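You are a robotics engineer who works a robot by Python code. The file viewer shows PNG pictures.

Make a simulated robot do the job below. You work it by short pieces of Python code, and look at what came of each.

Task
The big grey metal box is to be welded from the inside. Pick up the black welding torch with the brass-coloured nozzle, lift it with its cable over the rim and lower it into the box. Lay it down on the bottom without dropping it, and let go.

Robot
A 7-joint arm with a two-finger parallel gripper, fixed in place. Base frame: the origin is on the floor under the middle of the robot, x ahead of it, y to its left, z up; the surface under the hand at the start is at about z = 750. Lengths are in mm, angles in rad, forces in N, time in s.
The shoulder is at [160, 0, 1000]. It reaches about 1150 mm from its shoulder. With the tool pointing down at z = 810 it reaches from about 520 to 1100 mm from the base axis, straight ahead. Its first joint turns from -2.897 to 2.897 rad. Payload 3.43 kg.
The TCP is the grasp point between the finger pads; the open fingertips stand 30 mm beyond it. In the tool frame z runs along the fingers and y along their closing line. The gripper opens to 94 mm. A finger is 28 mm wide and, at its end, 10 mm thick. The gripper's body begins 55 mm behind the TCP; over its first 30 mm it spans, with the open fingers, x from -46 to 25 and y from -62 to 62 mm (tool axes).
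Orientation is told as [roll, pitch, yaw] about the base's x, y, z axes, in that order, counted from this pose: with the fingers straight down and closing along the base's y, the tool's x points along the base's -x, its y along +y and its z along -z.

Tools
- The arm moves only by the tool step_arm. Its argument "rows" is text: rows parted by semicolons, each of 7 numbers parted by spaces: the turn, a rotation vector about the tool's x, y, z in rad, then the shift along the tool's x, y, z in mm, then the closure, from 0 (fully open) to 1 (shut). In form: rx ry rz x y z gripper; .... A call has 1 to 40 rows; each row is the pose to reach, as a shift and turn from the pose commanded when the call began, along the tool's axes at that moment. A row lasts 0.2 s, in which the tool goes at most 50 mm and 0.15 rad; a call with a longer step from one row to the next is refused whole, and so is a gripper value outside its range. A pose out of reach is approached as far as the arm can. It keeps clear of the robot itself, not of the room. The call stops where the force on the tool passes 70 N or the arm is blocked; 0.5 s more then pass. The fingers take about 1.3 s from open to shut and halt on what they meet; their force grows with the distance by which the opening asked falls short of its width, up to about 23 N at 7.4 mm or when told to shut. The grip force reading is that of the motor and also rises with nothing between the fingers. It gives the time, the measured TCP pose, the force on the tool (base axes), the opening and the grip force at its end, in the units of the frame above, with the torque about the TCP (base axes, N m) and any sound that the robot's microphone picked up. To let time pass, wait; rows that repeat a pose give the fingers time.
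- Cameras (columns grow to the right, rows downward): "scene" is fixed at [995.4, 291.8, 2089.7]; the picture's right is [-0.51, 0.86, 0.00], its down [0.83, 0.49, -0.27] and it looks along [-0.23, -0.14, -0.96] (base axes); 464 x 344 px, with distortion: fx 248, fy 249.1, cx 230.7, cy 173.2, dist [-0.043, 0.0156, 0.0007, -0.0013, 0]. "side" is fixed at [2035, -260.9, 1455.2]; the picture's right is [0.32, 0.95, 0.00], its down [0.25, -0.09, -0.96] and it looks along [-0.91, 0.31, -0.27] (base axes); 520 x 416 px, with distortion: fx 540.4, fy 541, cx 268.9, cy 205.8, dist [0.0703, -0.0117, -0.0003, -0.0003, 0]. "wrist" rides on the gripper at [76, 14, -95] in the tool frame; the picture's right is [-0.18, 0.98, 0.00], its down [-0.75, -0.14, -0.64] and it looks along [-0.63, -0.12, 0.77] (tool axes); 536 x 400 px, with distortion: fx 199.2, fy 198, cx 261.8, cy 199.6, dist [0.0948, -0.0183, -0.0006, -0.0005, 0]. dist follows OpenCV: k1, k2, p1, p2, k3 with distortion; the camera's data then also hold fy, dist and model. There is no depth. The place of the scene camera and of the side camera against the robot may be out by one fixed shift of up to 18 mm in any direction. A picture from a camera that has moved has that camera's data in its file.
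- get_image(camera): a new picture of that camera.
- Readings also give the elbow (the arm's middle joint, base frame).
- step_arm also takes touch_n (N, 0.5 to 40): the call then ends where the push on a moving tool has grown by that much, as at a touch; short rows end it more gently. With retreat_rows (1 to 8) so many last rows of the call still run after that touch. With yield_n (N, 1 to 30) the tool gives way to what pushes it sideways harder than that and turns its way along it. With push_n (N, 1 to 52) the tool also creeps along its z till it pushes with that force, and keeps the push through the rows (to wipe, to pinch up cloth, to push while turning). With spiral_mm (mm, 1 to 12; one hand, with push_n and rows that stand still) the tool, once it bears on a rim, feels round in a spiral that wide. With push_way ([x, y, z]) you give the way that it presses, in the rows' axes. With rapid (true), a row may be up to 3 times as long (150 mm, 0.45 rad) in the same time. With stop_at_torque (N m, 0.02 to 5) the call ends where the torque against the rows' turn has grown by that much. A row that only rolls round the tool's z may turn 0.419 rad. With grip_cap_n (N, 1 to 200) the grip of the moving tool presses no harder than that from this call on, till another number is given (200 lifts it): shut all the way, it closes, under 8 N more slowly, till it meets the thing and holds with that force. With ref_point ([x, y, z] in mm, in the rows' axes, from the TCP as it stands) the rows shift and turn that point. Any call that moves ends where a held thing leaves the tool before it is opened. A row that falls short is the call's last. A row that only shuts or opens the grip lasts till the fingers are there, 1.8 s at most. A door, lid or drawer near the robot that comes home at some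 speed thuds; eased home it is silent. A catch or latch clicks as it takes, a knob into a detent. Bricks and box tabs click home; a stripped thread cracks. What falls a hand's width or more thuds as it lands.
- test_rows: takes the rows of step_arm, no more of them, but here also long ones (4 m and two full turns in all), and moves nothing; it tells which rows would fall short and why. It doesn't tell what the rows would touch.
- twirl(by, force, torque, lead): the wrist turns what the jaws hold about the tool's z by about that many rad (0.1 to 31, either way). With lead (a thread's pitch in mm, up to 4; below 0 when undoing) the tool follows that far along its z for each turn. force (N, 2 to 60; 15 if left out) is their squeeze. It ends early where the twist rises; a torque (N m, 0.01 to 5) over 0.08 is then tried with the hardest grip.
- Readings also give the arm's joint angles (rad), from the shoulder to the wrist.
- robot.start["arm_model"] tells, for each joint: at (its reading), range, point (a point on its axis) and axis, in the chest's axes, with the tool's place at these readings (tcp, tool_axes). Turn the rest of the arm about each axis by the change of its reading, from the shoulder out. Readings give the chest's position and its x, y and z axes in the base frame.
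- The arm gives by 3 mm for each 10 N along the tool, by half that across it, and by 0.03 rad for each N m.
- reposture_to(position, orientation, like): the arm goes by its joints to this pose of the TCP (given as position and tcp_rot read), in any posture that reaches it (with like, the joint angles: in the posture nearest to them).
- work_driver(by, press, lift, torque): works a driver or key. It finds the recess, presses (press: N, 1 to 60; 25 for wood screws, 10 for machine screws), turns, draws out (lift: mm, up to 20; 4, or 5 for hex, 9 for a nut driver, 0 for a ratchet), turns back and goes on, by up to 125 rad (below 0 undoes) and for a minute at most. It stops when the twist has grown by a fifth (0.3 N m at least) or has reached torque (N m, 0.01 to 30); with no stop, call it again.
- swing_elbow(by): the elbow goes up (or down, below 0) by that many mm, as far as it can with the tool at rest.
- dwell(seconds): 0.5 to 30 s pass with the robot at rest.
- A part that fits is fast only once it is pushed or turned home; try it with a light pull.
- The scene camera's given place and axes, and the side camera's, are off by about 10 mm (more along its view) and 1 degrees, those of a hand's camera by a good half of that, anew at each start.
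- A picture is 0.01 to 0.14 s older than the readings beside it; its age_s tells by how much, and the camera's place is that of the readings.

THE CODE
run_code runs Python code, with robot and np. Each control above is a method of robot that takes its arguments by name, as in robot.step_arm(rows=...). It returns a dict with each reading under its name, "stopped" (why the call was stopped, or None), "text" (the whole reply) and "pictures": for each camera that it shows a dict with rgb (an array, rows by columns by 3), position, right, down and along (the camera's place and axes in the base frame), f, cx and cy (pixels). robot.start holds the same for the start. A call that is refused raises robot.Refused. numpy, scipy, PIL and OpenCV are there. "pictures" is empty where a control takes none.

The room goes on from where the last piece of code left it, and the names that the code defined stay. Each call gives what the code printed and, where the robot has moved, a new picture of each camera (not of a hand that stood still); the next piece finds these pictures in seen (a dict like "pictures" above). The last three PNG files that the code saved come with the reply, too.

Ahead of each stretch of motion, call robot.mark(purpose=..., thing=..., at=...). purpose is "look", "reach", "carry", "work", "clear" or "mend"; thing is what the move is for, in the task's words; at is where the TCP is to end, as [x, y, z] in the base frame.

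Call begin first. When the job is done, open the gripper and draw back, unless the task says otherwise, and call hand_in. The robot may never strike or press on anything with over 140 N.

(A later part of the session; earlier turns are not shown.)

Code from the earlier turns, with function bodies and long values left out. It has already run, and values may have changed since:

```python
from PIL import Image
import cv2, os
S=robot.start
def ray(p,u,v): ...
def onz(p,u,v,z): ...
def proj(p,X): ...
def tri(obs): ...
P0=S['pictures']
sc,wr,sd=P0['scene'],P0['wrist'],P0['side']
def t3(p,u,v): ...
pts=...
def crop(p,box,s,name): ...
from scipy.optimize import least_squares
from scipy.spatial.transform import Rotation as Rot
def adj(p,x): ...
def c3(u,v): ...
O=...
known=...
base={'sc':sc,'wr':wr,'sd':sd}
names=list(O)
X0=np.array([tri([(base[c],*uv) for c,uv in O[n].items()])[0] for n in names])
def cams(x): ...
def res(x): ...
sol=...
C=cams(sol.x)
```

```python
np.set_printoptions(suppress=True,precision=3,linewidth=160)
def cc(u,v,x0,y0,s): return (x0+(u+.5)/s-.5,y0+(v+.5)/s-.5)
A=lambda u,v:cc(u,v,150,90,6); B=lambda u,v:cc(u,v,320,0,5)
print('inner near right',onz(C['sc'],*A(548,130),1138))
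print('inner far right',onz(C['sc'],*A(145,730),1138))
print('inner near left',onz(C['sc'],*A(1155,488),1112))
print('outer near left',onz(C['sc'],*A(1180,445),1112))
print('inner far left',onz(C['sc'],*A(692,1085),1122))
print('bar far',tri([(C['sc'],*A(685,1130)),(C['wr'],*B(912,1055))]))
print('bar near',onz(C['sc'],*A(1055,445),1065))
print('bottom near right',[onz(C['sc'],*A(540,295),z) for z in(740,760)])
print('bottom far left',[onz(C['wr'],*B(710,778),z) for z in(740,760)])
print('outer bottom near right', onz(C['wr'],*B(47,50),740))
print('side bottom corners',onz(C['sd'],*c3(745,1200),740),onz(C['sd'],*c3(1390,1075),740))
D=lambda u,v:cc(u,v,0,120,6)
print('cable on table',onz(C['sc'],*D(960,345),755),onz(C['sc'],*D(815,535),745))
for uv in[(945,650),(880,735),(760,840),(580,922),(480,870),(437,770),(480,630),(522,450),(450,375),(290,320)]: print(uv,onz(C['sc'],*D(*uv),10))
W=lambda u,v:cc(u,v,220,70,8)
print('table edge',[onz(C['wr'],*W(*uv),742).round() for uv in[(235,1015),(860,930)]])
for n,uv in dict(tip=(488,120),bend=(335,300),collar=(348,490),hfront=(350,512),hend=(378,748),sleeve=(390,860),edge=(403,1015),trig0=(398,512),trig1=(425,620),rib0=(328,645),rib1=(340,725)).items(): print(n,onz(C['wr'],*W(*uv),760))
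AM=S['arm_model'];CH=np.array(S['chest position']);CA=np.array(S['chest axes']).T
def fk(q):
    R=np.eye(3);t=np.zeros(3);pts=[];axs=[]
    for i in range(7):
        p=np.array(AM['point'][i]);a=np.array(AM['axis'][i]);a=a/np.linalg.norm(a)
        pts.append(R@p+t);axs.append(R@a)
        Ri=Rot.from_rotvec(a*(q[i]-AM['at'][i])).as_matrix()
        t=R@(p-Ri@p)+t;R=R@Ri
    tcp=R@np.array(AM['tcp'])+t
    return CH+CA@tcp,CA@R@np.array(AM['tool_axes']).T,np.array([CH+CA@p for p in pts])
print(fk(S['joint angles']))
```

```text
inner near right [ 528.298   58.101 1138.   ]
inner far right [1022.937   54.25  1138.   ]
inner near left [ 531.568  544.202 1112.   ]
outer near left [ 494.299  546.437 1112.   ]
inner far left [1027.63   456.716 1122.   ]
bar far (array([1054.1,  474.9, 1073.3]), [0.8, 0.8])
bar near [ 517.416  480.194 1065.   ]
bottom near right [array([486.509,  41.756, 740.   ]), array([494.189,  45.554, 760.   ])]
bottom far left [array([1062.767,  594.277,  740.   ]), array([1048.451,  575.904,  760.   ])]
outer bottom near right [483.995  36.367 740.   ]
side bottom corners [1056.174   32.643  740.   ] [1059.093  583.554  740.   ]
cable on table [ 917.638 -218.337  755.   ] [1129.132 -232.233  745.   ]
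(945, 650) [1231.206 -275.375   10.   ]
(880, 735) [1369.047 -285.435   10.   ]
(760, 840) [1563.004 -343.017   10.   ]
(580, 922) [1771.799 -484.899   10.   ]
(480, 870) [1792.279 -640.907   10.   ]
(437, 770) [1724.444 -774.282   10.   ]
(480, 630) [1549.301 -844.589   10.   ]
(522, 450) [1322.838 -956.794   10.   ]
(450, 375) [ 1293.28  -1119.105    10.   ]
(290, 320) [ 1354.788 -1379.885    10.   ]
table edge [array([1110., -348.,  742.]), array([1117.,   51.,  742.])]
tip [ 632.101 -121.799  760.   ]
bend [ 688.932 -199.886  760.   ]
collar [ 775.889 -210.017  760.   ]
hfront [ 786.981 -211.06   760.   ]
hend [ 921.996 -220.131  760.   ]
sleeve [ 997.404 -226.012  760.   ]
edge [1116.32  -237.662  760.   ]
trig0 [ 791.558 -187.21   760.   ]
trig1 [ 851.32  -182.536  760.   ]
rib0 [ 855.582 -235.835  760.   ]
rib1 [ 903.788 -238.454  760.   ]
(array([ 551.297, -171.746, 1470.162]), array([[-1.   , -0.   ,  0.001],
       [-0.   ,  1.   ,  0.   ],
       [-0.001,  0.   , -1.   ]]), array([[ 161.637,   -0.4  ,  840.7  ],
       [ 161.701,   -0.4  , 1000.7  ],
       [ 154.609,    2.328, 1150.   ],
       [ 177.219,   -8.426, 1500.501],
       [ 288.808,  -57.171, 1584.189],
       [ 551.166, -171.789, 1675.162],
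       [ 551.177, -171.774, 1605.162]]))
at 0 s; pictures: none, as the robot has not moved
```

```python
from scipy.interpolate import CubicSpline, PchipInterpolator
R0=np.diag([-1.,1,-1])
def RM(rpy): return Rot.from_euler('xyz',rpy).as_matrix()@R0
cmd={'p':np.array(S['position'],float),'rpy':np.array([0.,0,0]),'g':0.}
def path(wps,step=42,ease=True,start=None):
    st=start or cmd
    Wp=np.array([np.r_[st['p'],st['rpy'],st['g']]]+[np.r_[w[0],w[1],w[2]] for w in wps],float)
    d=np.maximum(np.linalg.norm(np.diff(Wp[:,:3],axis=0),axis=1),np.linalg.norm(np.diff(Wp[:,3:6],axis=0),axis=1)*350)+1e-3
    s=np.r_[0,np.cumsum(d)];f=PchipInterpolator(s,Wp)
    ss=np.linspace(0,s[-1],2000);Q=f(ss)
    L=np.r_[0,np.cumsum(np.maximum(np.linalg.norm(np.diff(Q[:,:3],axis=0),axis=1),np.linalg.norm(np.diff(Q[:,3:6],axis=0),axis=1)*350)+1e-9)]
    n=1
    while True:
        w=np.array([min(1,(i+1)/3.5,(n-i)/3.5) if ease else 1 for i in range(n)])
        if w.sum()*step>=L[-1]: break
        n+=1
    return f(np.interp(np.cumsum(w)/w.sum()*L[-1],L,ss))
def rows_of(Q,start=None):
    st=start or cmd
    Rc=RM(st['rpy']);out=[]
    for q in Q:
        rv=Rot.from_matrix(Rc.T@RM(q[3:6])).as_rotvec();sh=Rc.T@(q[:3]-st['p'])
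        out.append(' '.join(['%.4f'%a for a in rv]+['%.2f'%a for a in sh]+['%.3f'%np.clip(q[6],0,1)]))
    return '; '.join(out)
LOG=[]
def go(Q,**kw):
    r=robot.step_arm(rows=rows_of(Q),**kw);LOG.append(r)
    cmd.update(p=Q[-1][:3].copy(),rpy=Q[-1][3:6].copy(),g=float(Q[-1][6]))
    if r['stopped']: cmd.update(p=np.array(r['position'],float),rpy=np.array(r['tcp_rot'],float))
    print(r['text']);return r
def ik(p,rpy,q0,j3=0.):
    Rt=RM(rpy)
    def f(q):
        t,R,_=fk(q);return np.r_[t-p,Rot.from_matrix(R@Rt.T).as_rotvec()*500,(q[2]-j3)*50]
    return least_squares(f,q0).x
def segd(a,b,Pn):
    t=np.clip((Pn-a)@(b-a)/((b-a)@(b-a)),0,1);return np.linalg.norm(Pn-(a+t[:,None]*(b-a)),axis=1).min()
ln=lambda a,b:np.linspace(a,b,120)
RIM=np.vstack([ln([486,30,1140],[490,590,1112]),ln([530,30,1140],[532,590,1112]),ln([486,28,1140],[1056,28,1140]),ln([486,58,1140],[1056,56,1140]),ln([1023,30,1140],[1027,460,1122]),ln([490,475,1070],[1056,475,1073])])
def clear(q):
    t,R,J=fk(q);return [round(segd(a,b,RIM)) for a,b in[(J[1],J[3]),(J[3],J[5]),(J[4],J[5]),(J[5],t)]],J[3].round()
for p,yaw in[([885,-217,778],-.07),([750,250,778],-.6),([720,280,778],-.6),([780,240,778],-.6),([820,250,778],0),([760,240,1300],-.6)]:
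    q=ik(np.array(p),[0,0,yaw],np.array([0,.8,0,1.5,0,.8,0]));print(p,q,clear(q))
Q=path([([760,-205,1200],[0,0,-.04],.1),([872,-217,885],[0,0,-.07],.2)],step=46)
print(len(Q));print(robot.test_rows(rows=rows_of(Q))['text'])
T=np.array([[885,-217,778,0,0,-.07,1],[860,-200,1280,0,0,-.2,1],[760,240,1280,0,0,-.6,1],[750,250,1000,0,0,-.6,1],[725,275,778,0,0,-.6,1]],float)
print(robot.test_rows(rows=rows_of(T))['text'])
```

```text
[885, -217, 778] [ 0.291  0.908  0.     1.472 -0.     0.761 -0.221] ([130, 183, 195, 291], array([ 563., -121., 1273.]))
[750, 250, 778] [-0.402  0.749  0.     1.839 -0.     0.553  1.002] ([131, 94, 117, 242], array([ 503.,  145., 1336.]))
[720, 280, 778] [-0.465  0.732  0.     1.881 -0.     0.529  1.065] ([142, 79, 100, 214], array([ 488.,  163., 1343.]))
[780, 240, 778] [-0.371  0.779  0.     1.768 -0.     0.594  0.971] ([119, 106, 132, 241], array([ 516.,  138., 1325.]))
[820, 250, 778] [-0.363  0.834 -0.     1.642 -0.     0.666  0.363] ([100, 116, 143, 242], array([ 533.,  141., 1304.]))
[760, 240, 1300] [-0.382  0.333 -0.     1.227 -0.     1.581  0.982] ([247, 335, 366, 243], array([ 350.,   75., 1458.]))
18
every row is in reach
every row is in reach
at 0 s; pictures: scene, wrist, side
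```

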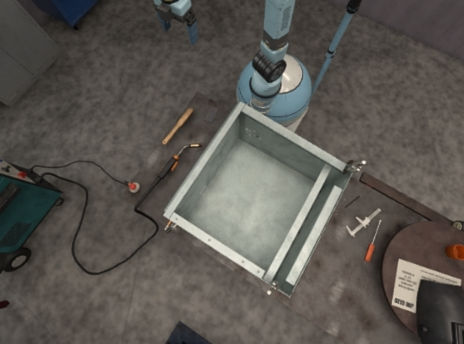

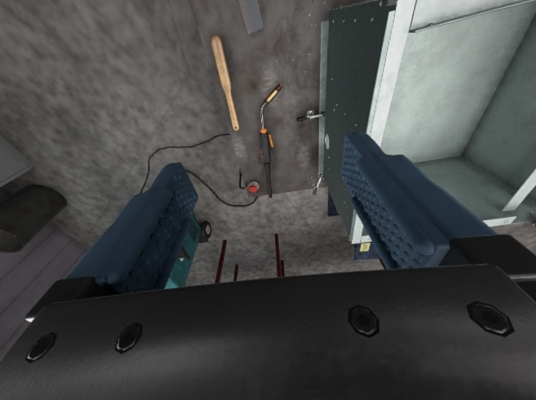

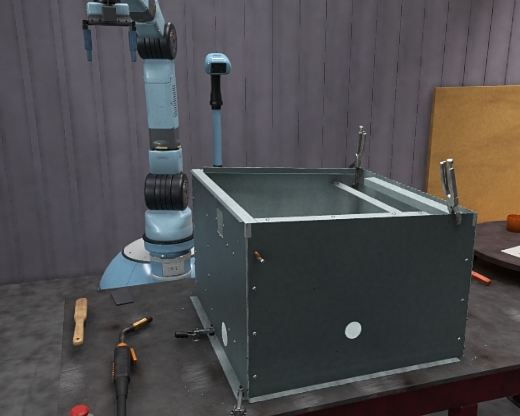

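```python
robot.mark(purpose='reach',thing='black welding torch',at=[886,-218,778])
Q=path([([765,-203,1180],[0,0,-.045],.1),([884,-218,865],[0,0,-.07],.18)],step=46)
r1=go(Q)
```

```text
t: 4.8
position: [882.9, -218.6, 865.4]
tcp_rot: [-0.003, -0.001, -0.067]
wrist_force: [-0.2, 0.2, 0.3]
ft_torque: [-0.03, 0.02, 0.02]
grip_width: 77.8
grasp_force: 0.1
joint angles: [0.283, 0.791, -0.019, 1.464, 0.016, 0.883, -0.239]
elbow: [530.5, -109.0, 1321.8]
joints allow a turn about the tool's z of: [3.84, -3.491]
chest position: [162.4, -0.4, 999.1]
chest axes: [[1.0, 0.0, -0.0008], [0.0, 1.0, 0.0], [0.0008, 0.0, 1.0]]
at 5 s; pictures: scene, wrist, side
```

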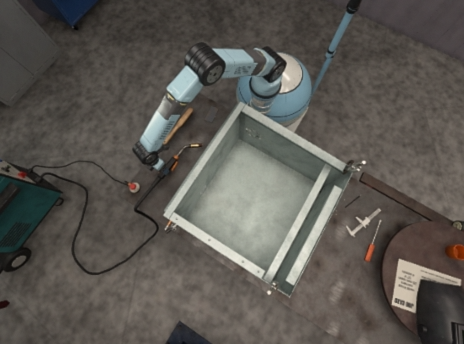

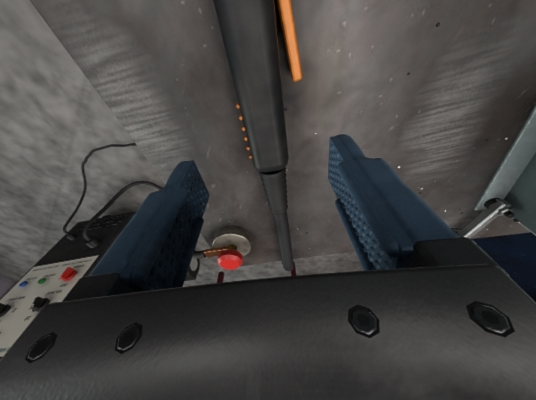

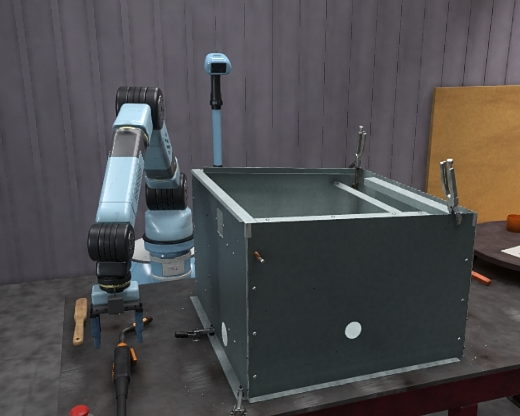

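```python
P1=dict(seen)
crop(P1['wrist'],(160,0,400,290),5,'a.png'); crop(P1['side'],(60,270,200,416),8,'b.png');crop(P1['wrist'],(0,0,536,400),3,'c.png')
print({a:b for a,b in P1['wrist'].items() if a!='rgb'})
```

```text
{'position': array([ 806.5, -199.5,  962.1]), 'right': array([ 0.248,  0.969, -0.001]), 'down': array([ 0.741, -0.189,  0.644]), 'along': array([ 0.624, -0.161, -0.765]), 'f': 199.2, 'cx': 261.8, 'cy': 199.6, 'fy': 198.0, 'dist': array([ 0.095, -0.018, -0.001, -0.001,  0.   ]), 'model': 'radial', 'age_s': 0.047}
at 5 s; pictures: a.png, b.png, c.png
```

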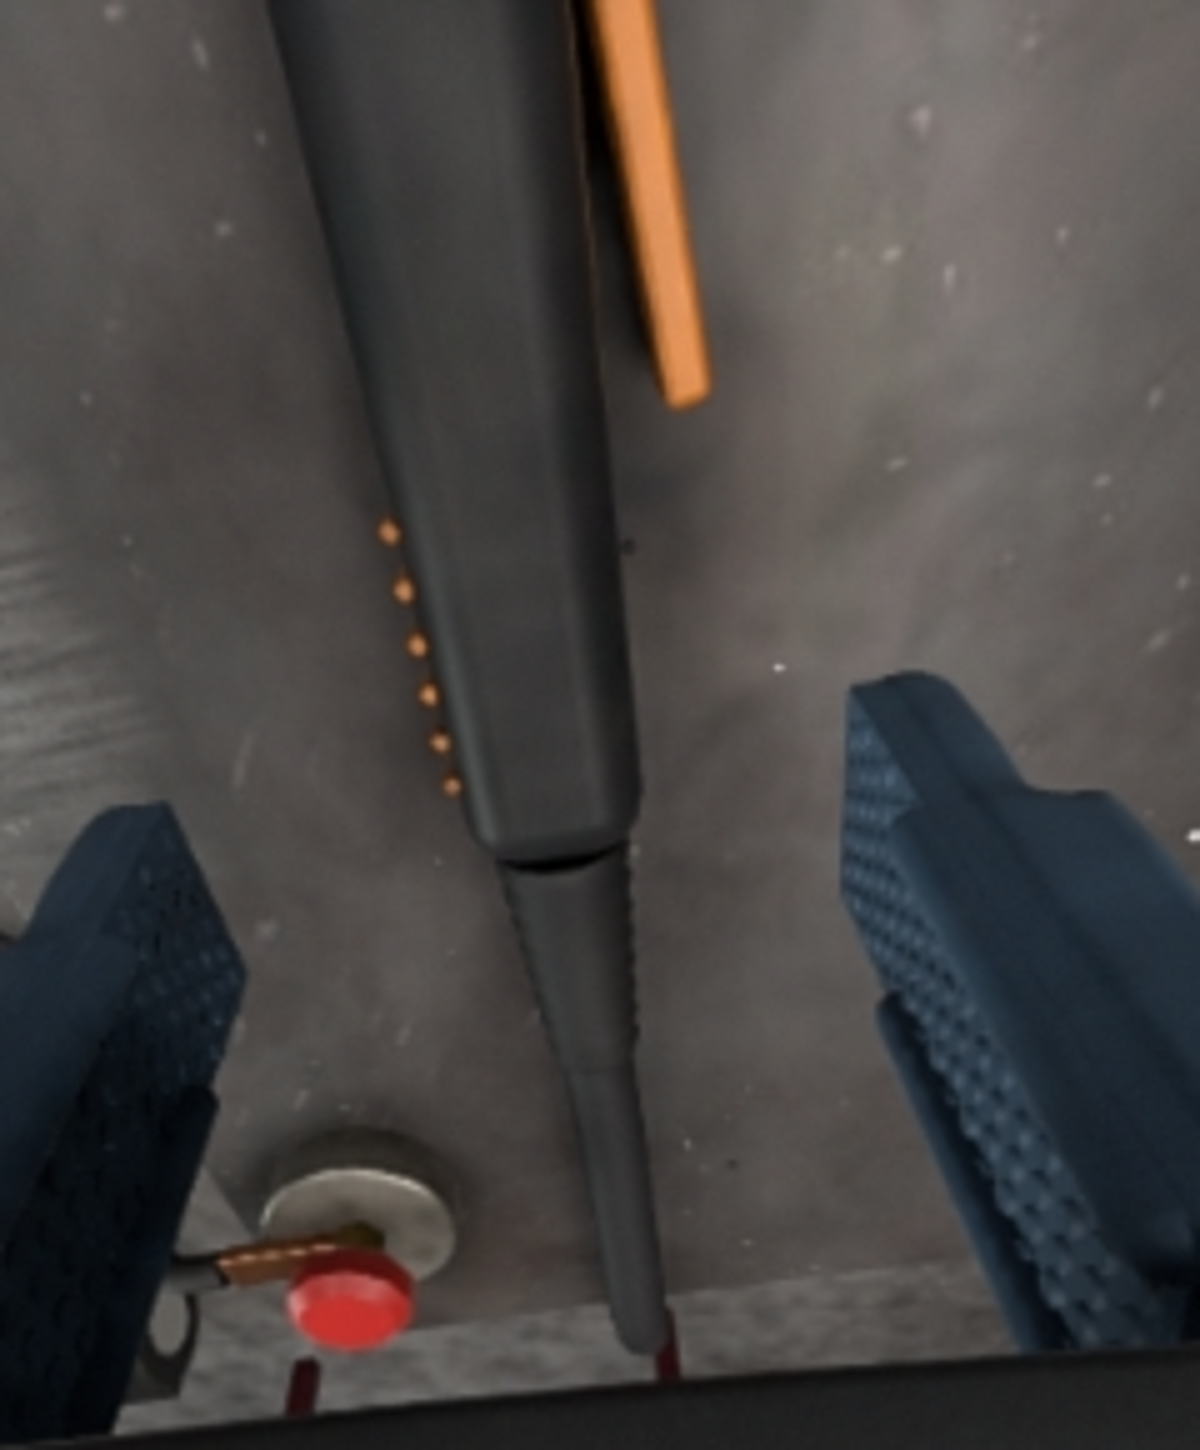

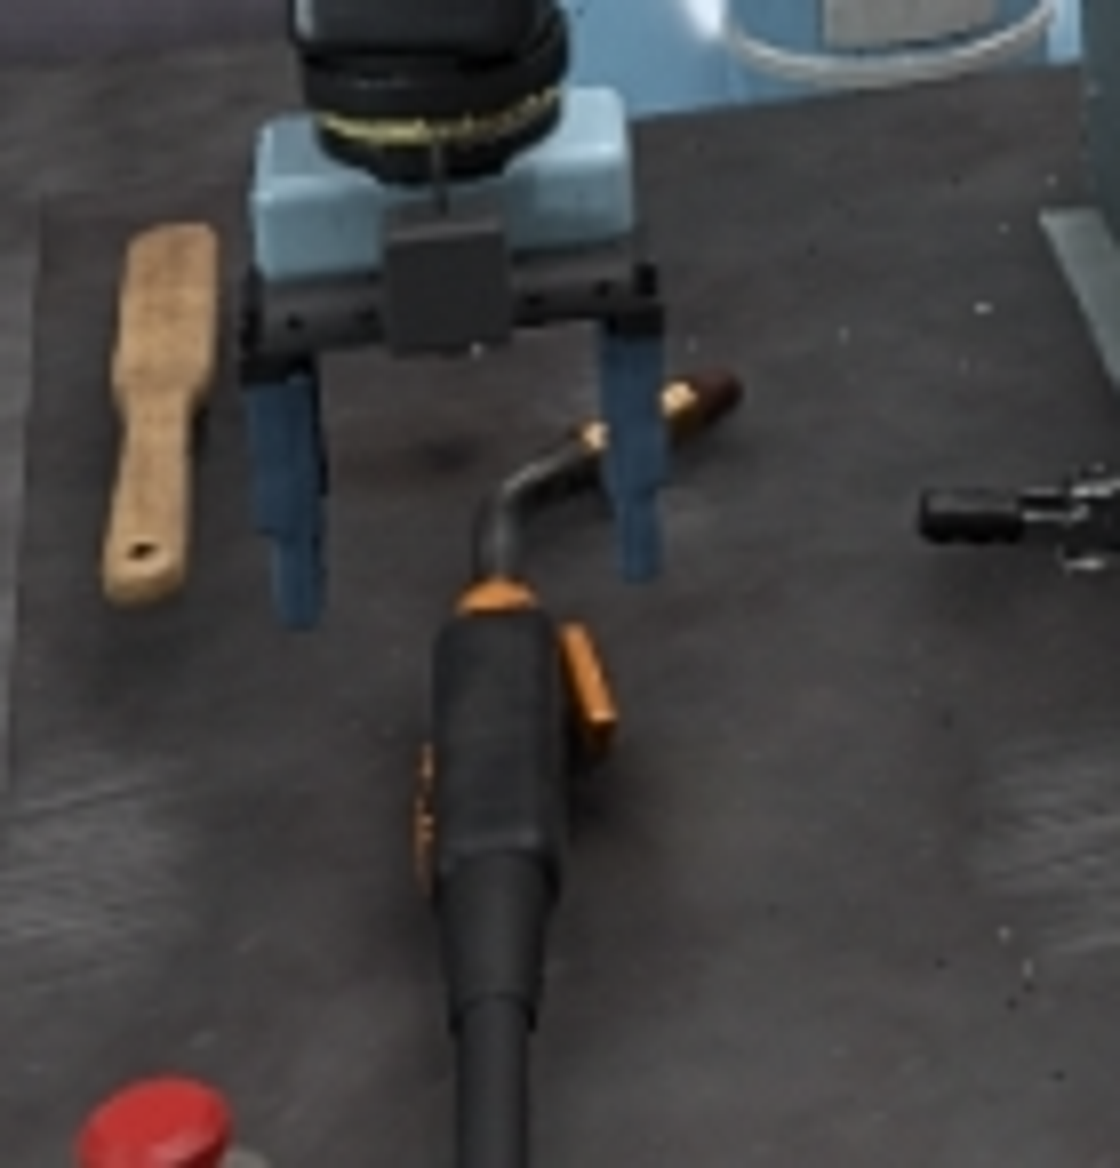

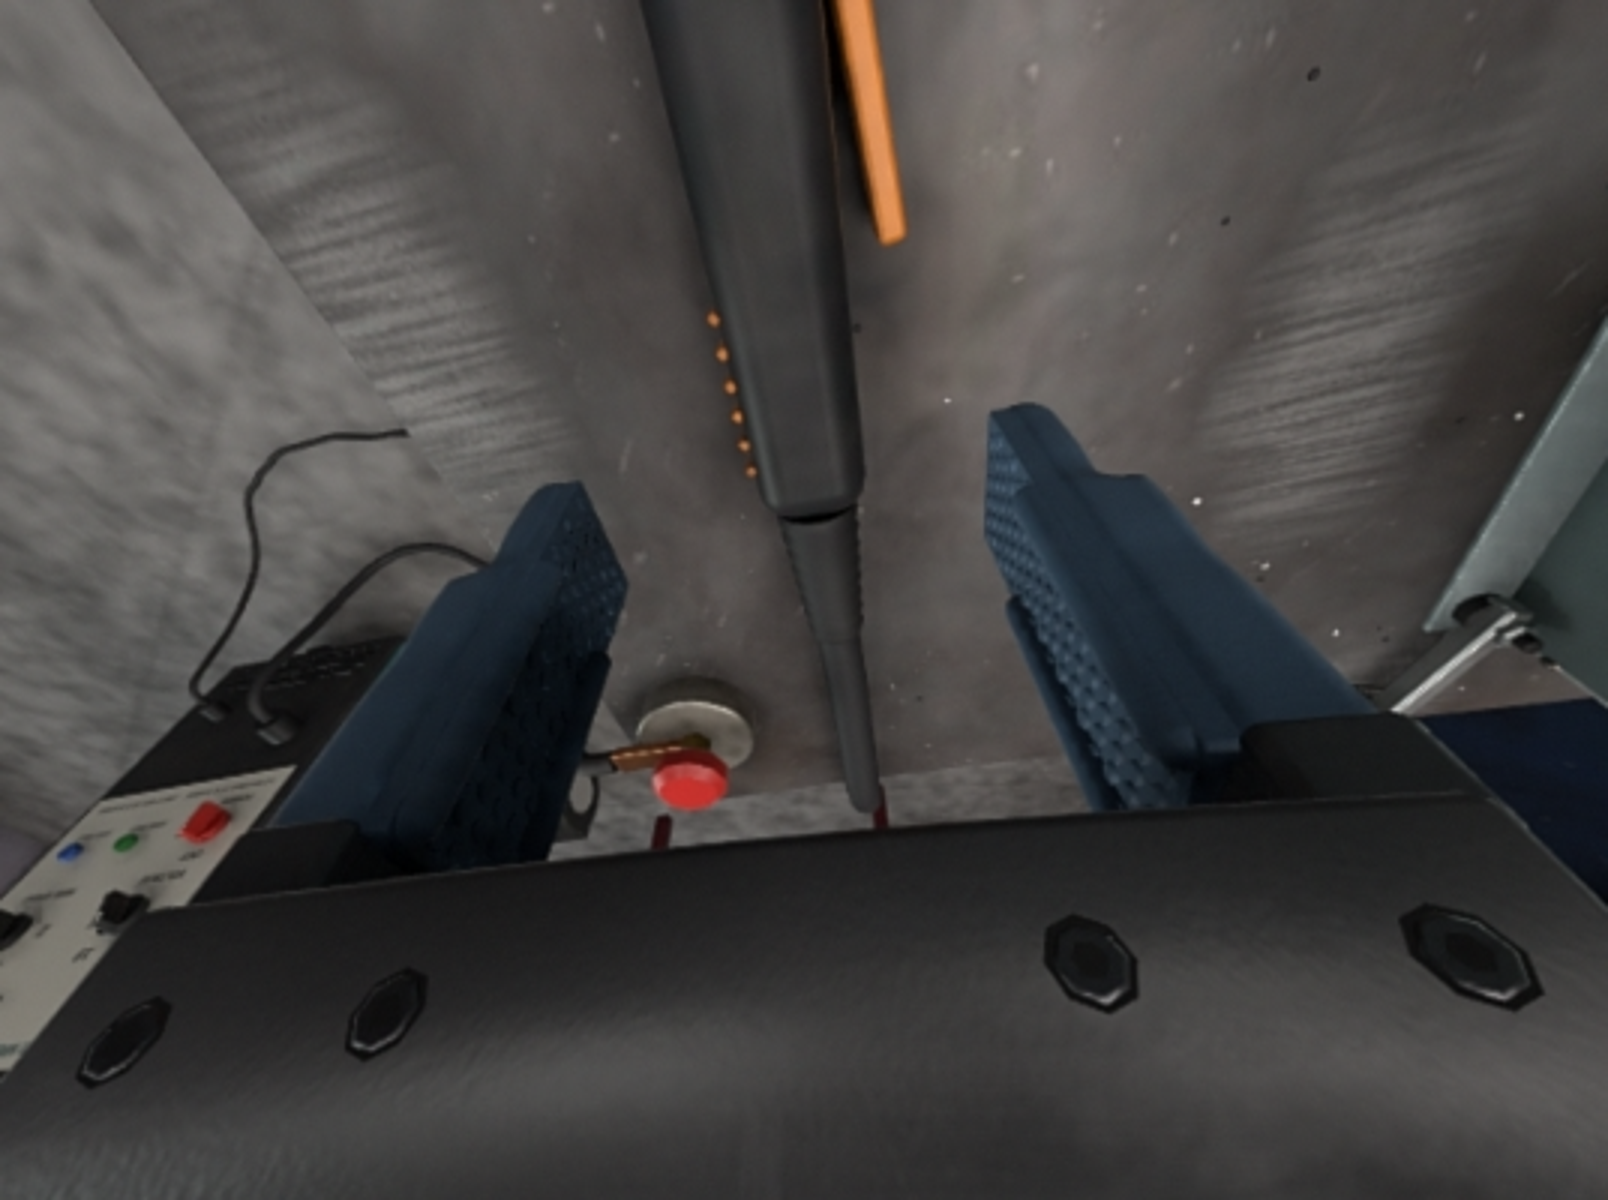

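```python
A1=lambda u,v:cc(u,v,160,0,5); B1=lambda u,v:cc(u,v,60,270,8)
O['red knob']['w1']=A1(351,1308)
O['trig end']={'sc':c3(517,511),'wr':c3(818,441),'sd':B1(603,718),'w1':A1(689,402)}
O['hend top']={'wr':W(378,748),'sd':B1(497,850),'w1':A1(557,858)}
O['sleeve end']={'sd':B1(493,995),'w1':A1(602,1072)}
O['flange corner']={'sd':cc(1068,668,60,290,6),'w1':c3(1424,631)}
O['spat1']={'sd':cc(855,627,60,290,6),'w1':c3(1336,632),'wr':W(732,860)}
del O['flange corner']
def toolpt(r,v): return np.array(r['position'])+RM(r['tcp_rot'])@np.array(v,float)
h=77.8/2;h0=93.7/2
known=[({'sc':c3(500,92),'sd':c3(269,183)},toolpt(S,[0,-h0-5,30])),({'sc':c3(581,131),'sd':c3(402,185)},toolpt(S,[0,h0+5,30])),
({'sd':B1(297,630)},toolpt(r1,[-12,-h-5,30])),({'sd':B1(639,583)},toolpt(r1,[-12,h+5,30]))]
def cams(x):
    Cn={c:adj(base[c],x[6*i:6*i+6]) for i,c in enumerate(base)}
    Rz=Rot.from_euler('z',-.067).as_matrix()
    Cn['w1']=adj(P1['wrist'],np.r_[Rz@x[6:9],Rz@x[9:12]]);return Cn
names=list(O);Cz=cams(sol.x[:18])
X0=np.array([tri([(Cz[c],*uv) for c,uv in O[n].items()])[0] for n in names])
sol=least_squares(res,np.r_[sol.x[:18],X0.ravel()],loss='soft_l1',x_scale=np.r_[np.tile([.01]*3+[10]*3,3),np.ones(X0.size)*10])
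print(sol.x[:18].reshape(3,6).round(3),sol.cost)
C=cams(sol.x)
for n,Xi in zip(names,sol.x[18:].reshape(-1,3)): print(n,Xi.round(1),[ (proj(C[c],Xi)[0]-uv).round(1).tolist() for c,uv in O[n].items()])
for o,Xi in known: print([ (proj(C[c],Xi)[0]-uv).round(1).tolist() for c,uv in o.items()])
for uv in[(268,0),(570,0),(385,470),(610,470),(468,810),(640,790)]: print(uv,onz(C['w1'],*A1(*uv),768))
print('fingertips')
for uv in[(165,802),(247,975),(850,686),(840,890)]: print(uv,RM(r1['tcp_rot']).T@(onz(C['w1'],*A1(*uv),835.4)-r1['position']))
```

```text
[[  0.003  -0.016   0.009  -0.965   0.379 -12.307]
 [  0.003  -0.005  -0.001   6.537  -1.135 -13.496]
 [  0.008  -0.      0.    -14.266   2.492  -1.366]] 39.06467963686443
nozzle tip [ 641.8 -121.9  761.7] [[0.5, 0.4], [0.3, 0.0], [-0.6, -0.0]]
collar [ 778.4 -206.5  770.8] [[-0.1, -0.2], [0.2, -0.0], [-0.0, 0.0]]
brush hole [ 740.2 -306.1  788.8] [[0.1, -0.2], [0.2, 0.1], [-0.1, 0.0]]
brush end [ 482.7 -295.3  779.2] [[0.5, -0.3], [-0.3, 0.2], [0.2, 0.1]]
red knob [1036.6 -303.2  794. ] [[0.2, 0.0], [0.1, 0.7], [-0.2, -0.1], [0.0, -0.1]]
rim far right [1051.7   26.  1142.6] [[0.1, -0.2], [-0.2, 0.1], [0.2, 0.0]]
rim near right [ 493.2   29.7 1139.4] [[-0.0, -0.0], [0.0, 0.0]]
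rim far left [1054.9  569.5 1117. ] [[-0.2, -0.4], [0.2, -0.0]]
cleco [1096.4   46.9 1078.2] [[-0.1, -0.1], [0.1, 0.0]]
plate1 [ 496.5 -202.   749.4] [[-0.5, 0.4], [-0.1, -0.2], [0.1, -0.1]]
plate2 [ 491.5 -155.   750.6] [[-0.4, 0.7], [0.1, -0.2], [-0.1, -0.1]]
clamp [760.5 -74.6 768.6] [[0.1, 0.0], [-0.0, 0.0]]
trig end [ 850.7 -182.2  769.5] [[-0.2, -0.2], [0.1, -0.2], [0.3, -0.0], [-0.0, 0.0]]
riv1 [1039.4   75.6 1141.9] [[-0.1, 0.3], [0.7, -0.1], [-0.4, 0.1]]
riv2 [1039.   220.6 1135.4] [[0.1, 0.2], [-0.1, -0.0]]
riv3 [1040.8  364.8 1129.9] [[0.1, 0.3], [-0.2, 0.0]]
riv4 [1039.9  431.8 1126. ] [[0.2, 0.0], [-0.0, 0.1], [-0.1, 0.1]]
grip1 [ 528.6  553.8 1247.7] [[-0.0, -0.0], [0.0, 0.0]]
grip2 [1071.1  472.  1243.9] [[-0.0, -0.1], [0.0, -0.0]]
hend top [ 920.4 -218.4  776.5] [[-0.1, 0.3], [-0.7, -0.0], [0.3, -0.1]]
sleeve end [ 984.7 -222.   774.3] [[0.3, -0.0], [-0.2, 0.0]]
spat1 [1035.6  -31.9  765.4] [[14.9, -0.4], [-0.2, 0.1], [-0.8, -0.4]]
[[0.1, -0.3], [0.8, 0.1]]
[[-0.2, 0.0], [-0.3, 0.0]]
[[0.3, 0.2]]
[[-0.7, 0.7]]
(268, 0) [ 796.901 -227.279  768.   ]
(570, 0) [ 805.925 -191.197  768.   ]
(385, 470) [ 847.865 -230.439  768.   ]
(610, 470) [ 856.85  -195.421  768.   ]
(468, 810) [ 910.031 -234.62   768.   ]
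(640, 790) [ 914.393 -199.948  768.   ]
fingertips
(165, 802) [ 16.745 -41.214  30.107]
(247, 975) [-11.848 -41.226  30.136]
(850, 686) [16.233 42.934 29.855]
(840, 890) [-12.665  42.784  29.884]
at 5 s; pictures: none, as the robot has not moved
```

```python
del O['spat1']
names=list(O);Cz=cams(sol.x[:18])
X0=np.array([tri([(Cz[c],*uv) for c,uv in O[n].items()])[0] for n in names])
sol=least_squares(res,np.r_[sol.x[:18],X0.ravel()],x_scale=np.r_[np.tile([.01]*3+[10]*3,3),np.ones(X0.size)*10])
print(sol.x[:18].reshape(3,6).round(3),sol.cost)
C=cams(sol.x)
for n,Xi in zip(names,sol.x[18:].reshape(-1,3)): print(n,Xi.round(1))
for uv in[(268,0),(570,0),(385,470),(610,470),(468,810),(640,790)]: print(uv,onz(C['w1'],*A1(*uv),764))
for uv in[(165,802),(247,975),(850,686),(840,890)]: print(uv,RM(r1['tcp_rot']).T@(onz(C['w1'],*A1(*uv),835.4)-r1['position']))
for uv in[(541,488),(595,590),(1035,405),(1024,529)]: print(uv,RM(S['tcp_rot']).T@(onz(C['wr'],*c3(*uv),1437.2)-S['position']))
```

```text
[[  0.003  -0.016   0.009   0.003   1.589  -9.867]
 [  0.003  -0.005  -0.001   5.166  -0.82  -10.073]
 [  0.007  -0.003  -0.    -12.091   1.85    3.845]] 17.024243224111483
nozzle tip [ 641.5 -121.5  760.5]
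collar [ 778.6 -206.6  770.2]
brush hole [ 740.3 -306.6  788.2]
brush end [ 481.5 -295.8  777.6]
red knob [1038.2 -303.9  795.1]
rim far right [1052.6   26.7 1144.1]
rim near right [ 492.6   30.5 1139.2]
rim far left [1056.1  571.3 1117.9]
cleco [1097.2   47.5 1079.4]
plate1 [ 495.3 -202.   747.6]
plate2 [ 490.2 -154.9  748.9]
clamp [760.6 -74.2 767.7]
trig end [ 850.2 -181.5  768.7]
riv1 [1040.3   76.4 1143.2]
riv2 [1039.9  221.6 1136.5]
riv3 [1041.8  366.1 1130.9]
riv4 [1040.4  434.  1127.3]
grip1 [ 528.   556.1 1247.5]
grip2 [1072.2  473.5 1245.3]
hend top [ 921.2 -218.4  776.4]
sleeve end [ 986.3 -222.1  774.7]
(268, 0) [ 794.902 -228.006  764.   ]
(570, 0) [ 804.288 -190.437  764.   ]
(385, 470) [ 847.965 -231.281  764.   ]
(610, 470) [ 857.306 -194.82   764.   ]
(468, 810) [ 912.69  -235.615  764.   ]
(640, 790) [ 917.216 -199.515  764.   ]
(165, 802) [ 16.449 -42.557  30.111]
(247, 975) [-13.014 -42.561  30.141]
(850, 686) [15.958 44.141 29.852]
(840, 890) [-13.812  43.996  29.882]
(541, 488) [ 16.636 -51.823  29.983]
(595, 590) [-12.417 -51.814  30.012]
(1035, 405) [15.51  51.372 29.985]
(1024, 529) [-13.945  51.432  30.014]
at 5 s; pictures: none, as the robot has not moved
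```

```python
robot.mark(purpose='reach',thing='black welding torch',at=[889,-216,782])
Q=path([([889.5,-215.8,781.5],[0,0,-.073],.18)],step=30)
Q=np.vstack([Q,np.r_[Q[-1][:6],1.0]])
r2=go(Q)
P2=r2['pictures']
if P2: crop(P2['wrist'],(0,0,536,400),2,'a.png'); crop(P2['side'],(60,270,200,416),6,'b.png')
```

```text
t: 7.7
position: [888.8, -215.6, 780.8]
tcp_rot: [-0.002, 0.002, -0.075]
wrist_force: [1.3, -0.8, -0.5]
ft_torque: [0.02, 0.03, 0.07]
grip_width: 40.5
grasp_force: 23.1
joint angles: [0.276, 0.908, -0.019, 1.454, 0.019, 0.778, -0.227]
elbow: [561.3, -114.5, 1272.9]
joints allow a turn about the tool's z of: [3.84, -3.491]
chest position: [162.6, -0.5, 999.1]
chest axes: [[1.0, 0.0, -0.001], [0.0, 1.0, 0.0001], [0.001, -0.0001, 1.0]]
at 8 s; pictures: scene, wrist, side
```

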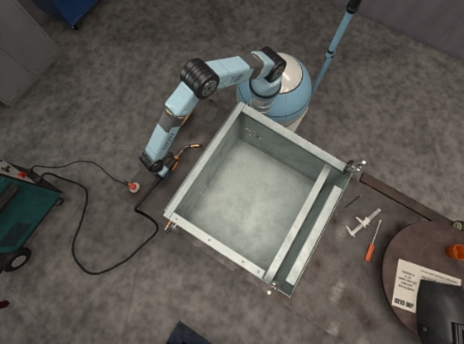

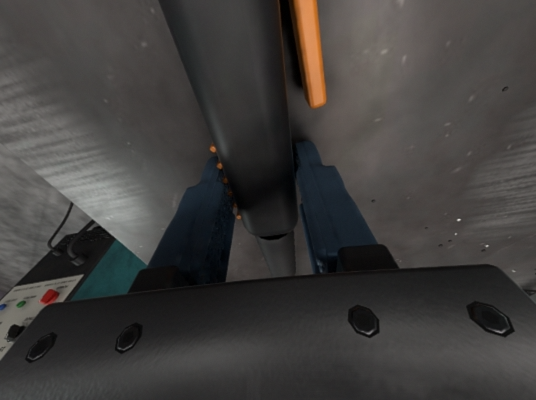

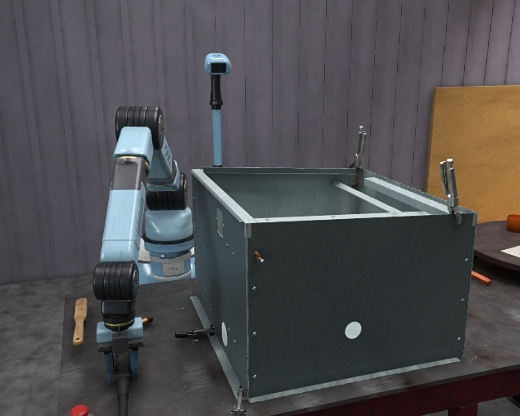

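```python
robot.mark(purpose='carry',thing='black welding torch with its cable',at=[895,-210,1000])
Q=path([([895,-210,1000],[0,0,-.073],1)],step=24)
r3=go(Q)
```

```text
t: 10.5
position: [896.1, -209.4, 1001.9]
tcp_rot: [-0.004, 0.001, -0.075]
wrist_force: [3.2, -0.6, -9.7]
ft_torque: [-0.04, -0.09, -0.01]
grip_width: 40.0
grasp_force: 23.2
joint angles: [0.264, 0.679, -0.024, 1.337, 0.014, 1.126, -0.211]
elbow: [498.1, -90.6, 1359.1]
joints allow a turn about the tool's z of: [3.84, -3.316]
chest position: [161.2, -0.2, 997.8]
chest axes: [[1.0, 0.0, -0.0013], [0.0, 1.0, 0.0001], [0.0013, -0.0001, 1.0]]
at 11 s; pictures: scene, wrist, side
```

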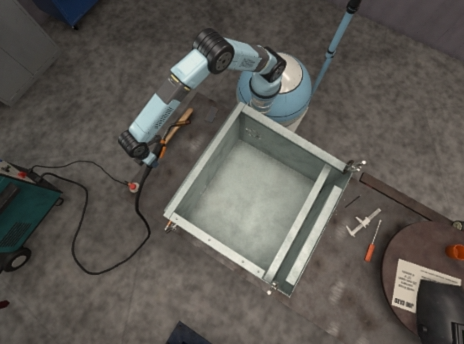

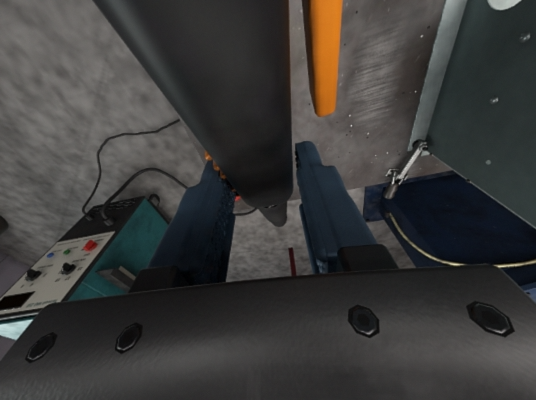

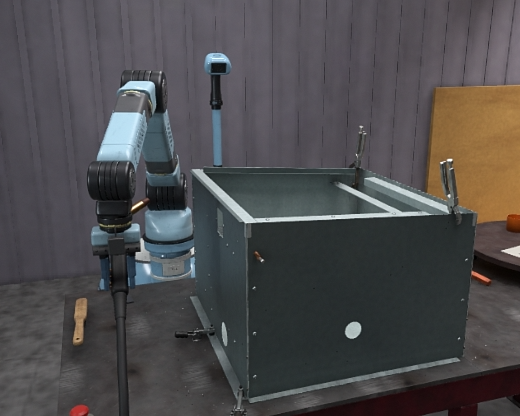

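```python
P3=dict(seen)
a=Image.fromarray(P2['wrist']['rgb']).crop((150,0,380,290)).resize((920,1160),Image.BICUBIC)
b=Image.fromarray(P3['wrist']['rgb']).crop((150,0,380,290)).resize((920,1160),Image.BICUBIC)
g=lambda im,gm=0.7:Image.fromarray((255*(np.asarray(im)/255.)**gm).astype(np.uint8))
g(np.hstack([a,b])).save('a.png')
crop(P3['side'],(60,170,220,416),5,'b.png');crop(P3['scene'],(60,80,220,290),6,'c.png')
```

```text
Traceback (most recent call last):
  File "code12", line 3, in <module>
    a=Image.fromarray(P2['wrist']['rgb']).crop((150,0,380,290)).resize((920,1160),Image.BICUBIC)
                      ~~^^^^^^^^^
KeyError: 'wrist'
at 11 s; pictures: none, as the robot has not moved
```

```python
print(P3.keys(),os.listdir('.'))
def crop(p,box,s,name,gm=.75):
    im=Image.fromarray((255*(p['rgb']/255.)**gm).astype(np.uint8)).crop(box); im=im.resize((im.width*s,im.height*s),Image.BICUBIC); im.save(name)
crop(P3['wrist'],(80,0,400,290),4,'a.png');crop(P3['side'],(60,170,220,416),5,'b.png');crop(P3['scene'],(60,80,220,290),6,'c.png')
```

```text
dict_keys(['scene', 'wrist', 'side']) ['now.json', '.link', '.new', 'a.png', '.mark', 'c.png', 'side0.png', 'wrist0.png', '.shown', 'scene0.png', 'printed.txt', 'pics', 'b.png']
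at 11 s; pictures: a.png, b.png, c.png
```

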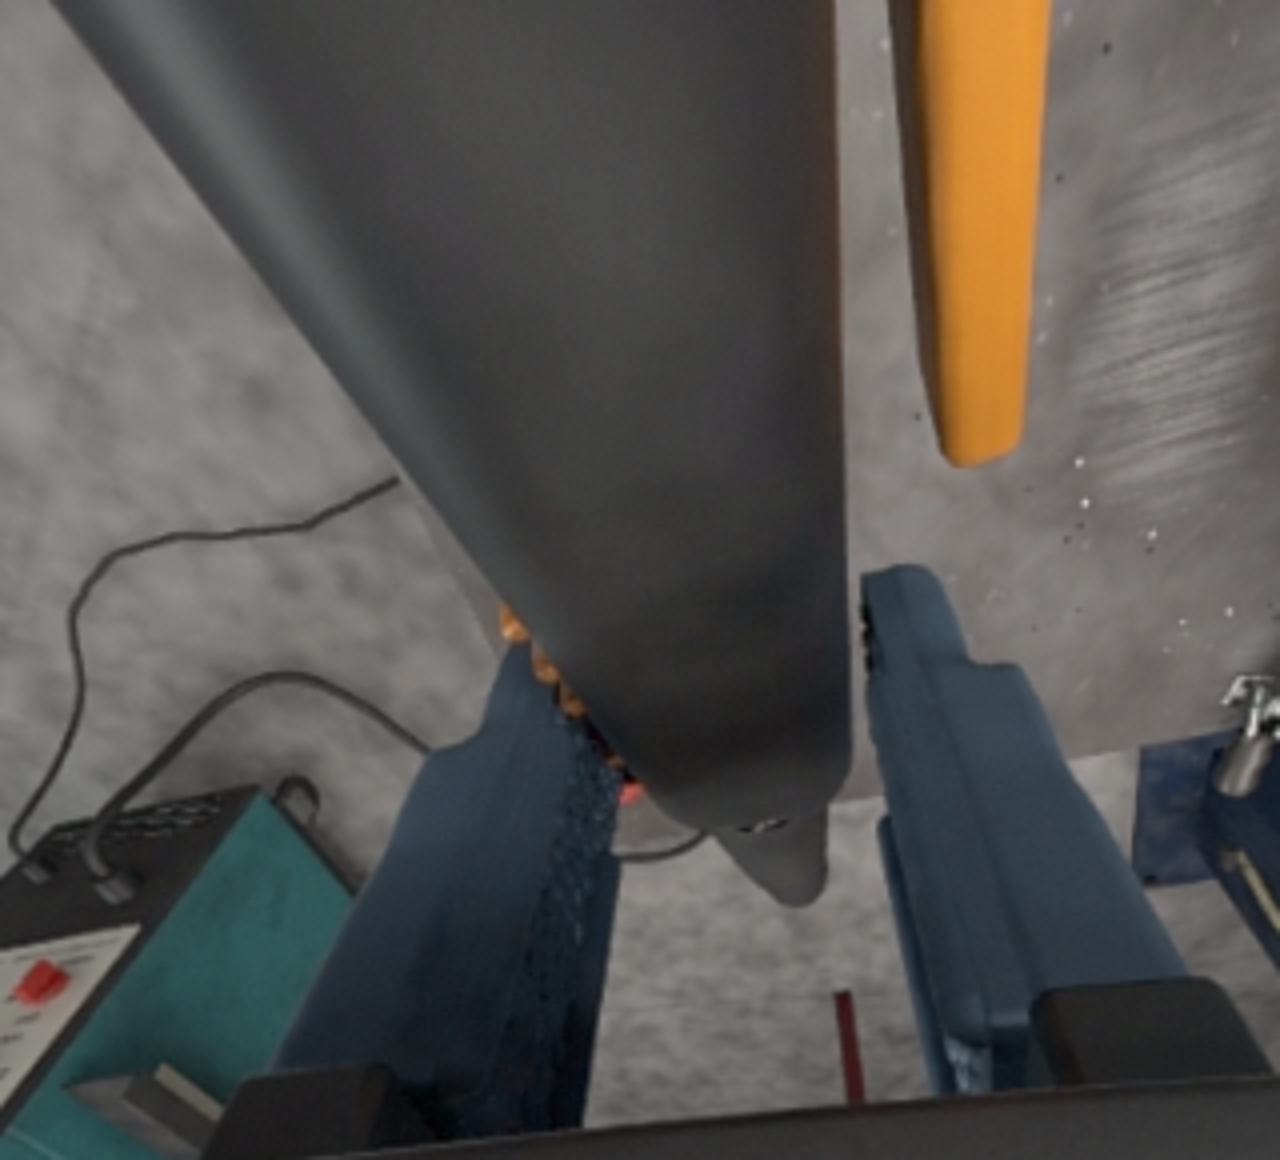

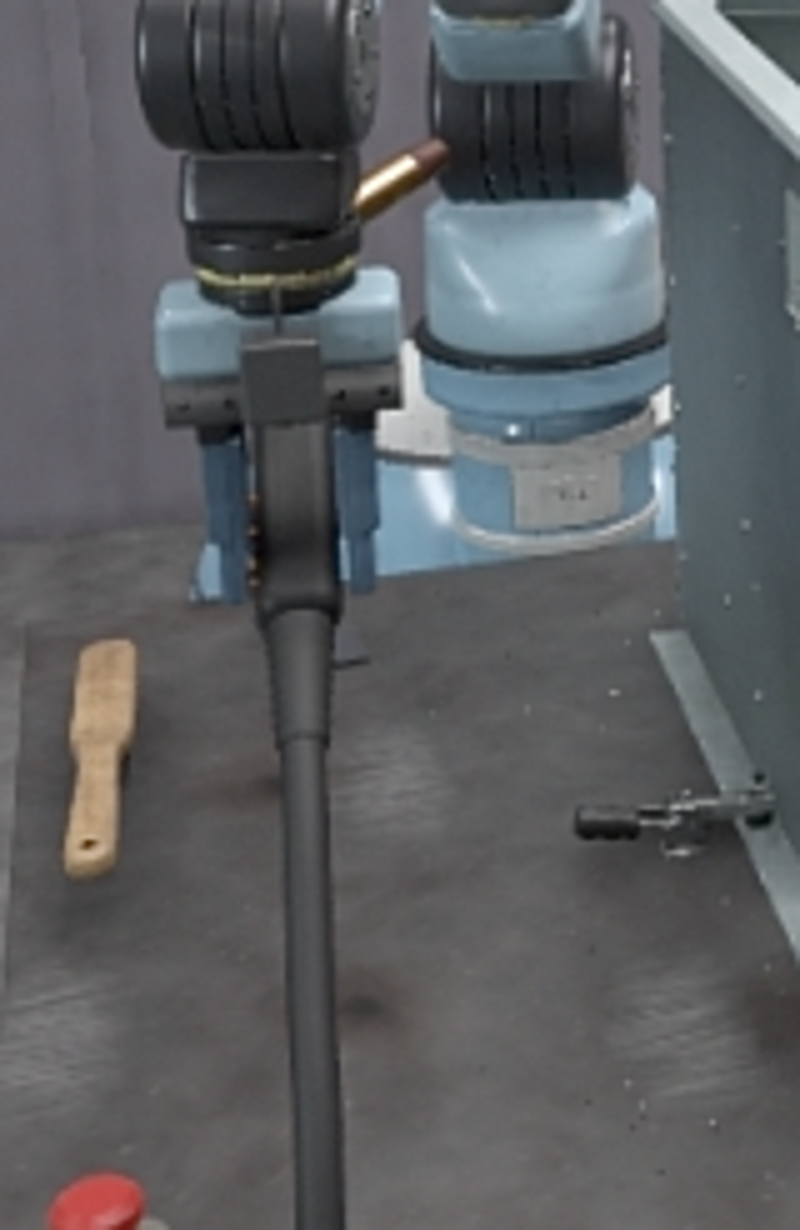

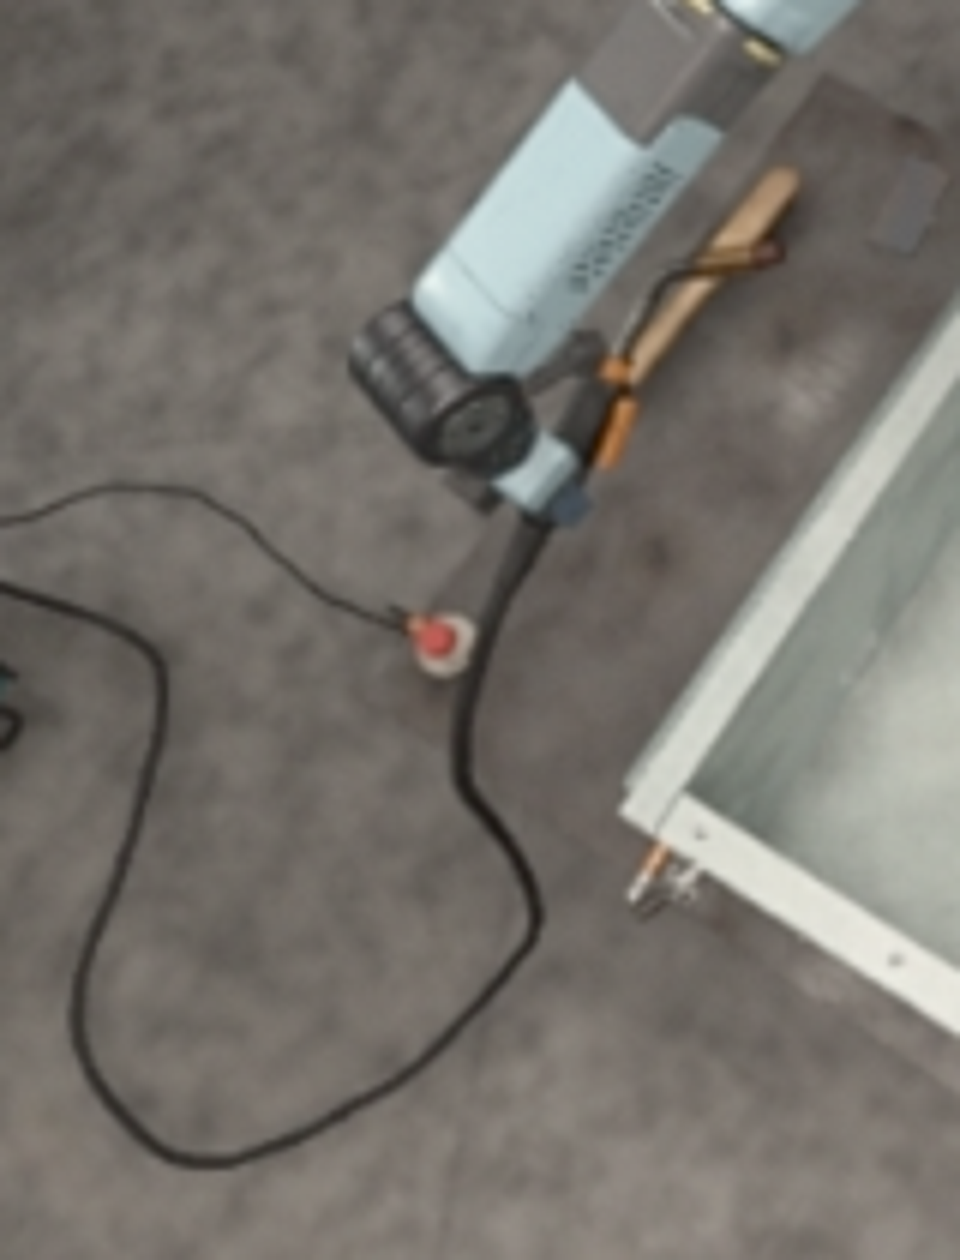

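```python
def wcam(p,r):
    Rz=Rot.from_euler('xyz',r['tcp_rot']).as_matrix()
    return adj(p,np.r_[Rz@sol.x[6:9],Rz@sol.x[9:12]])
def intool(r,X): return (RM(r['tcp_rot']).T@(np.array(X)-r['position'])).round(1)
def ony(p,r,u,v,y):
    o,d=ray(wcam(p,r),u,v);R=RM(r['tcp_rot']);o=R.T@(o-r['position']);d=R.T@d
    return (o+d*(y-o[1])/d[1]).round(1)
tip=tri([(C['sc'],*cc(785,250,60,80,6)),(C['sd'],*cc(447,148,60,170,5))]);print(tip,intool(r3,tip[0]),intool(r2,[641.5,-121.5,760.5]))
print('trig before',intool(r2,[850.2,-181.5,768.7]),ony(P3['wrist'],r3,317.5,105,31.2),'now',ony(P3['wrist'],r3,*cc(988,452,80,0,4),31.2))
print('rib0',ony(P3['wrist'],r3,213,149,-20),ony(P3['wrist'],r3,*cc(513,625,80,0,4),-20))
print('rib5',ony(P3['wrist'],r3,238,214,-20),ony(P3['wrist'],r3,*cc(615,762,80,0,4),-20))
for uv in[(300,610),(302,740),(312,1000),(320,1228)]:
    o,d=ray(C['sd'],*cc(*uv,60,170,5));print(uv,[(o+d*(x-o[0])/d[0]).round() for x in(920,980,1050,1100)])
```

```text
(array([ 668.1, -114.1, 1104.9]), [1.3, 1.3]) [ 234.6   77.5 -103.1] [253.6  75.3  20.7]
trig before [41.  31.1 12.1] [43.6 31.2  5.5] now [45.3 31.2 -9.8]
rib0 [ 30.9 -20.   10.6] [ 32.5 -20.    0.4]
rib5 [-17.3 -20.   11.4] [ -3.  -20.   19.5]
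(300, 610) [array([ 920., -210.,  974.]), array([ 980., -213., 1000.]), array([1050., -216., 1031.]), array([1100., -218., 1053.])]
(302, 740) [array([ 920., -213.,  914.]), array([ 980., -216.,  944.]), array([1050., -218.,  979.]), array([1100., -221., 1003.])]
(312, 1000) [array([ 920., -216.,  790.]), array([ 980., -218.,  827.]), array([1050., -221.,  869.]), array([1100., -223.,  899.])]
(320, 1228) [array([ 920., -218.,  677.]), array([ 980., -221.,  719.]), array([1050., -223.,  769.]), array([1100., -225.,  804.])]
at 11 s; pictures: none, as the robot has not moved
```

```python
robot.mark(purpose='carry',thing='black welding torch with its cable',at=[825,-60,1370])
Q=path([([868,-175,1230],[0,0,-.18],1),([825,-60,1370],[0,0,-.36],1)],step=26)
t=robot.test_rows(rows=rows_of(Q))['text'];print(len(Q),t)
if 'every row' in t: r4=go(Q)
```

```text
19 every row is in reach
t: 14.9
position: [826.5, -60.1, 1372.3]
tcp_rot: [-0.003, 0.001, -0.358]
wrist_force: [2.8, -1.7, -10.6]
ft_torque: [-0.09, -0.05, -0.01]
grip_width: 40.1
grasp_force: 22.7
joint angles: [0.058, 0.433, -0.054, 0.899, 0.019, 1.81, 0.258]
elbow: [409.7, -14.3, 1432.8]
joints allow a turn about the tool's z of: [2.967, -3.491]
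chest position: [161.2, -0.2, 997.8]
chest axes: [[1.0, 0.0, -0.0013], [0.0, 1.0, 0.0001], [0.0013, -0.0001, 1.0]]
at 15 s; pictures: scene, wrist, side
```

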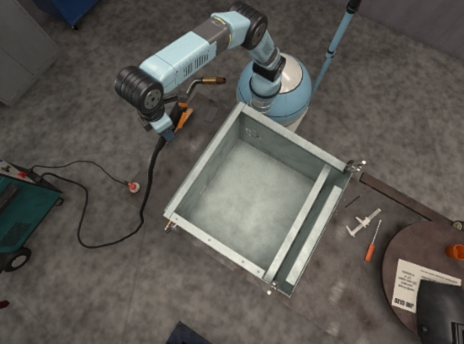

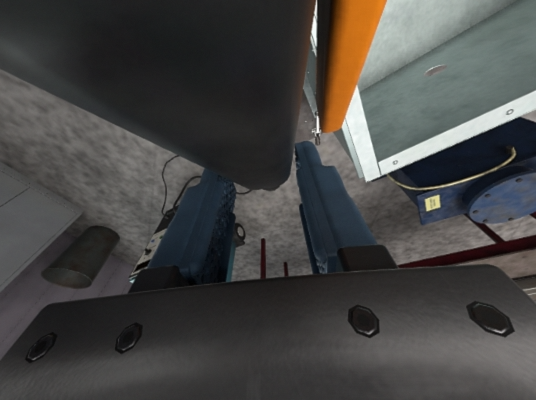

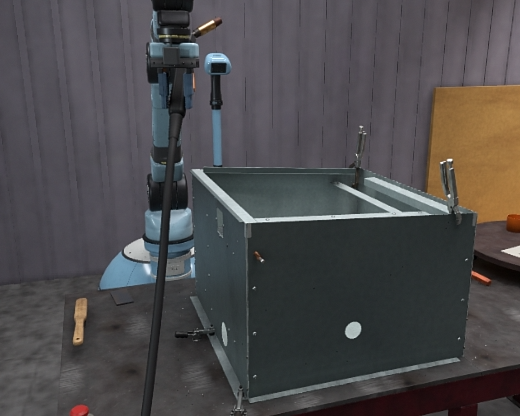

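```python
P4=dict(seen)
crop(P4['side'],(130,0,250,170),7,'b.png');crop(P4['scene'],(100,50,240,200),7,'c.png');crop(P4['wrist'],(160,60,400,290),4,'a.png')
tip=tri([(C['sc'],225,80),(C['sd'],220.5,20)]);print(tip,intool(r4,tip[0]))
print('trig',ony(P4['wrist'],r4,332,129,31.2))
```

```text
(array([ 673.1,   78.6, 1537.5]), [1.4, 1.4]) [ 192.4   75.7 -165.2]
trig [ 42.5  31.2 -20.6]
at 15 s; pictures: b.png, c.png, a.png
```

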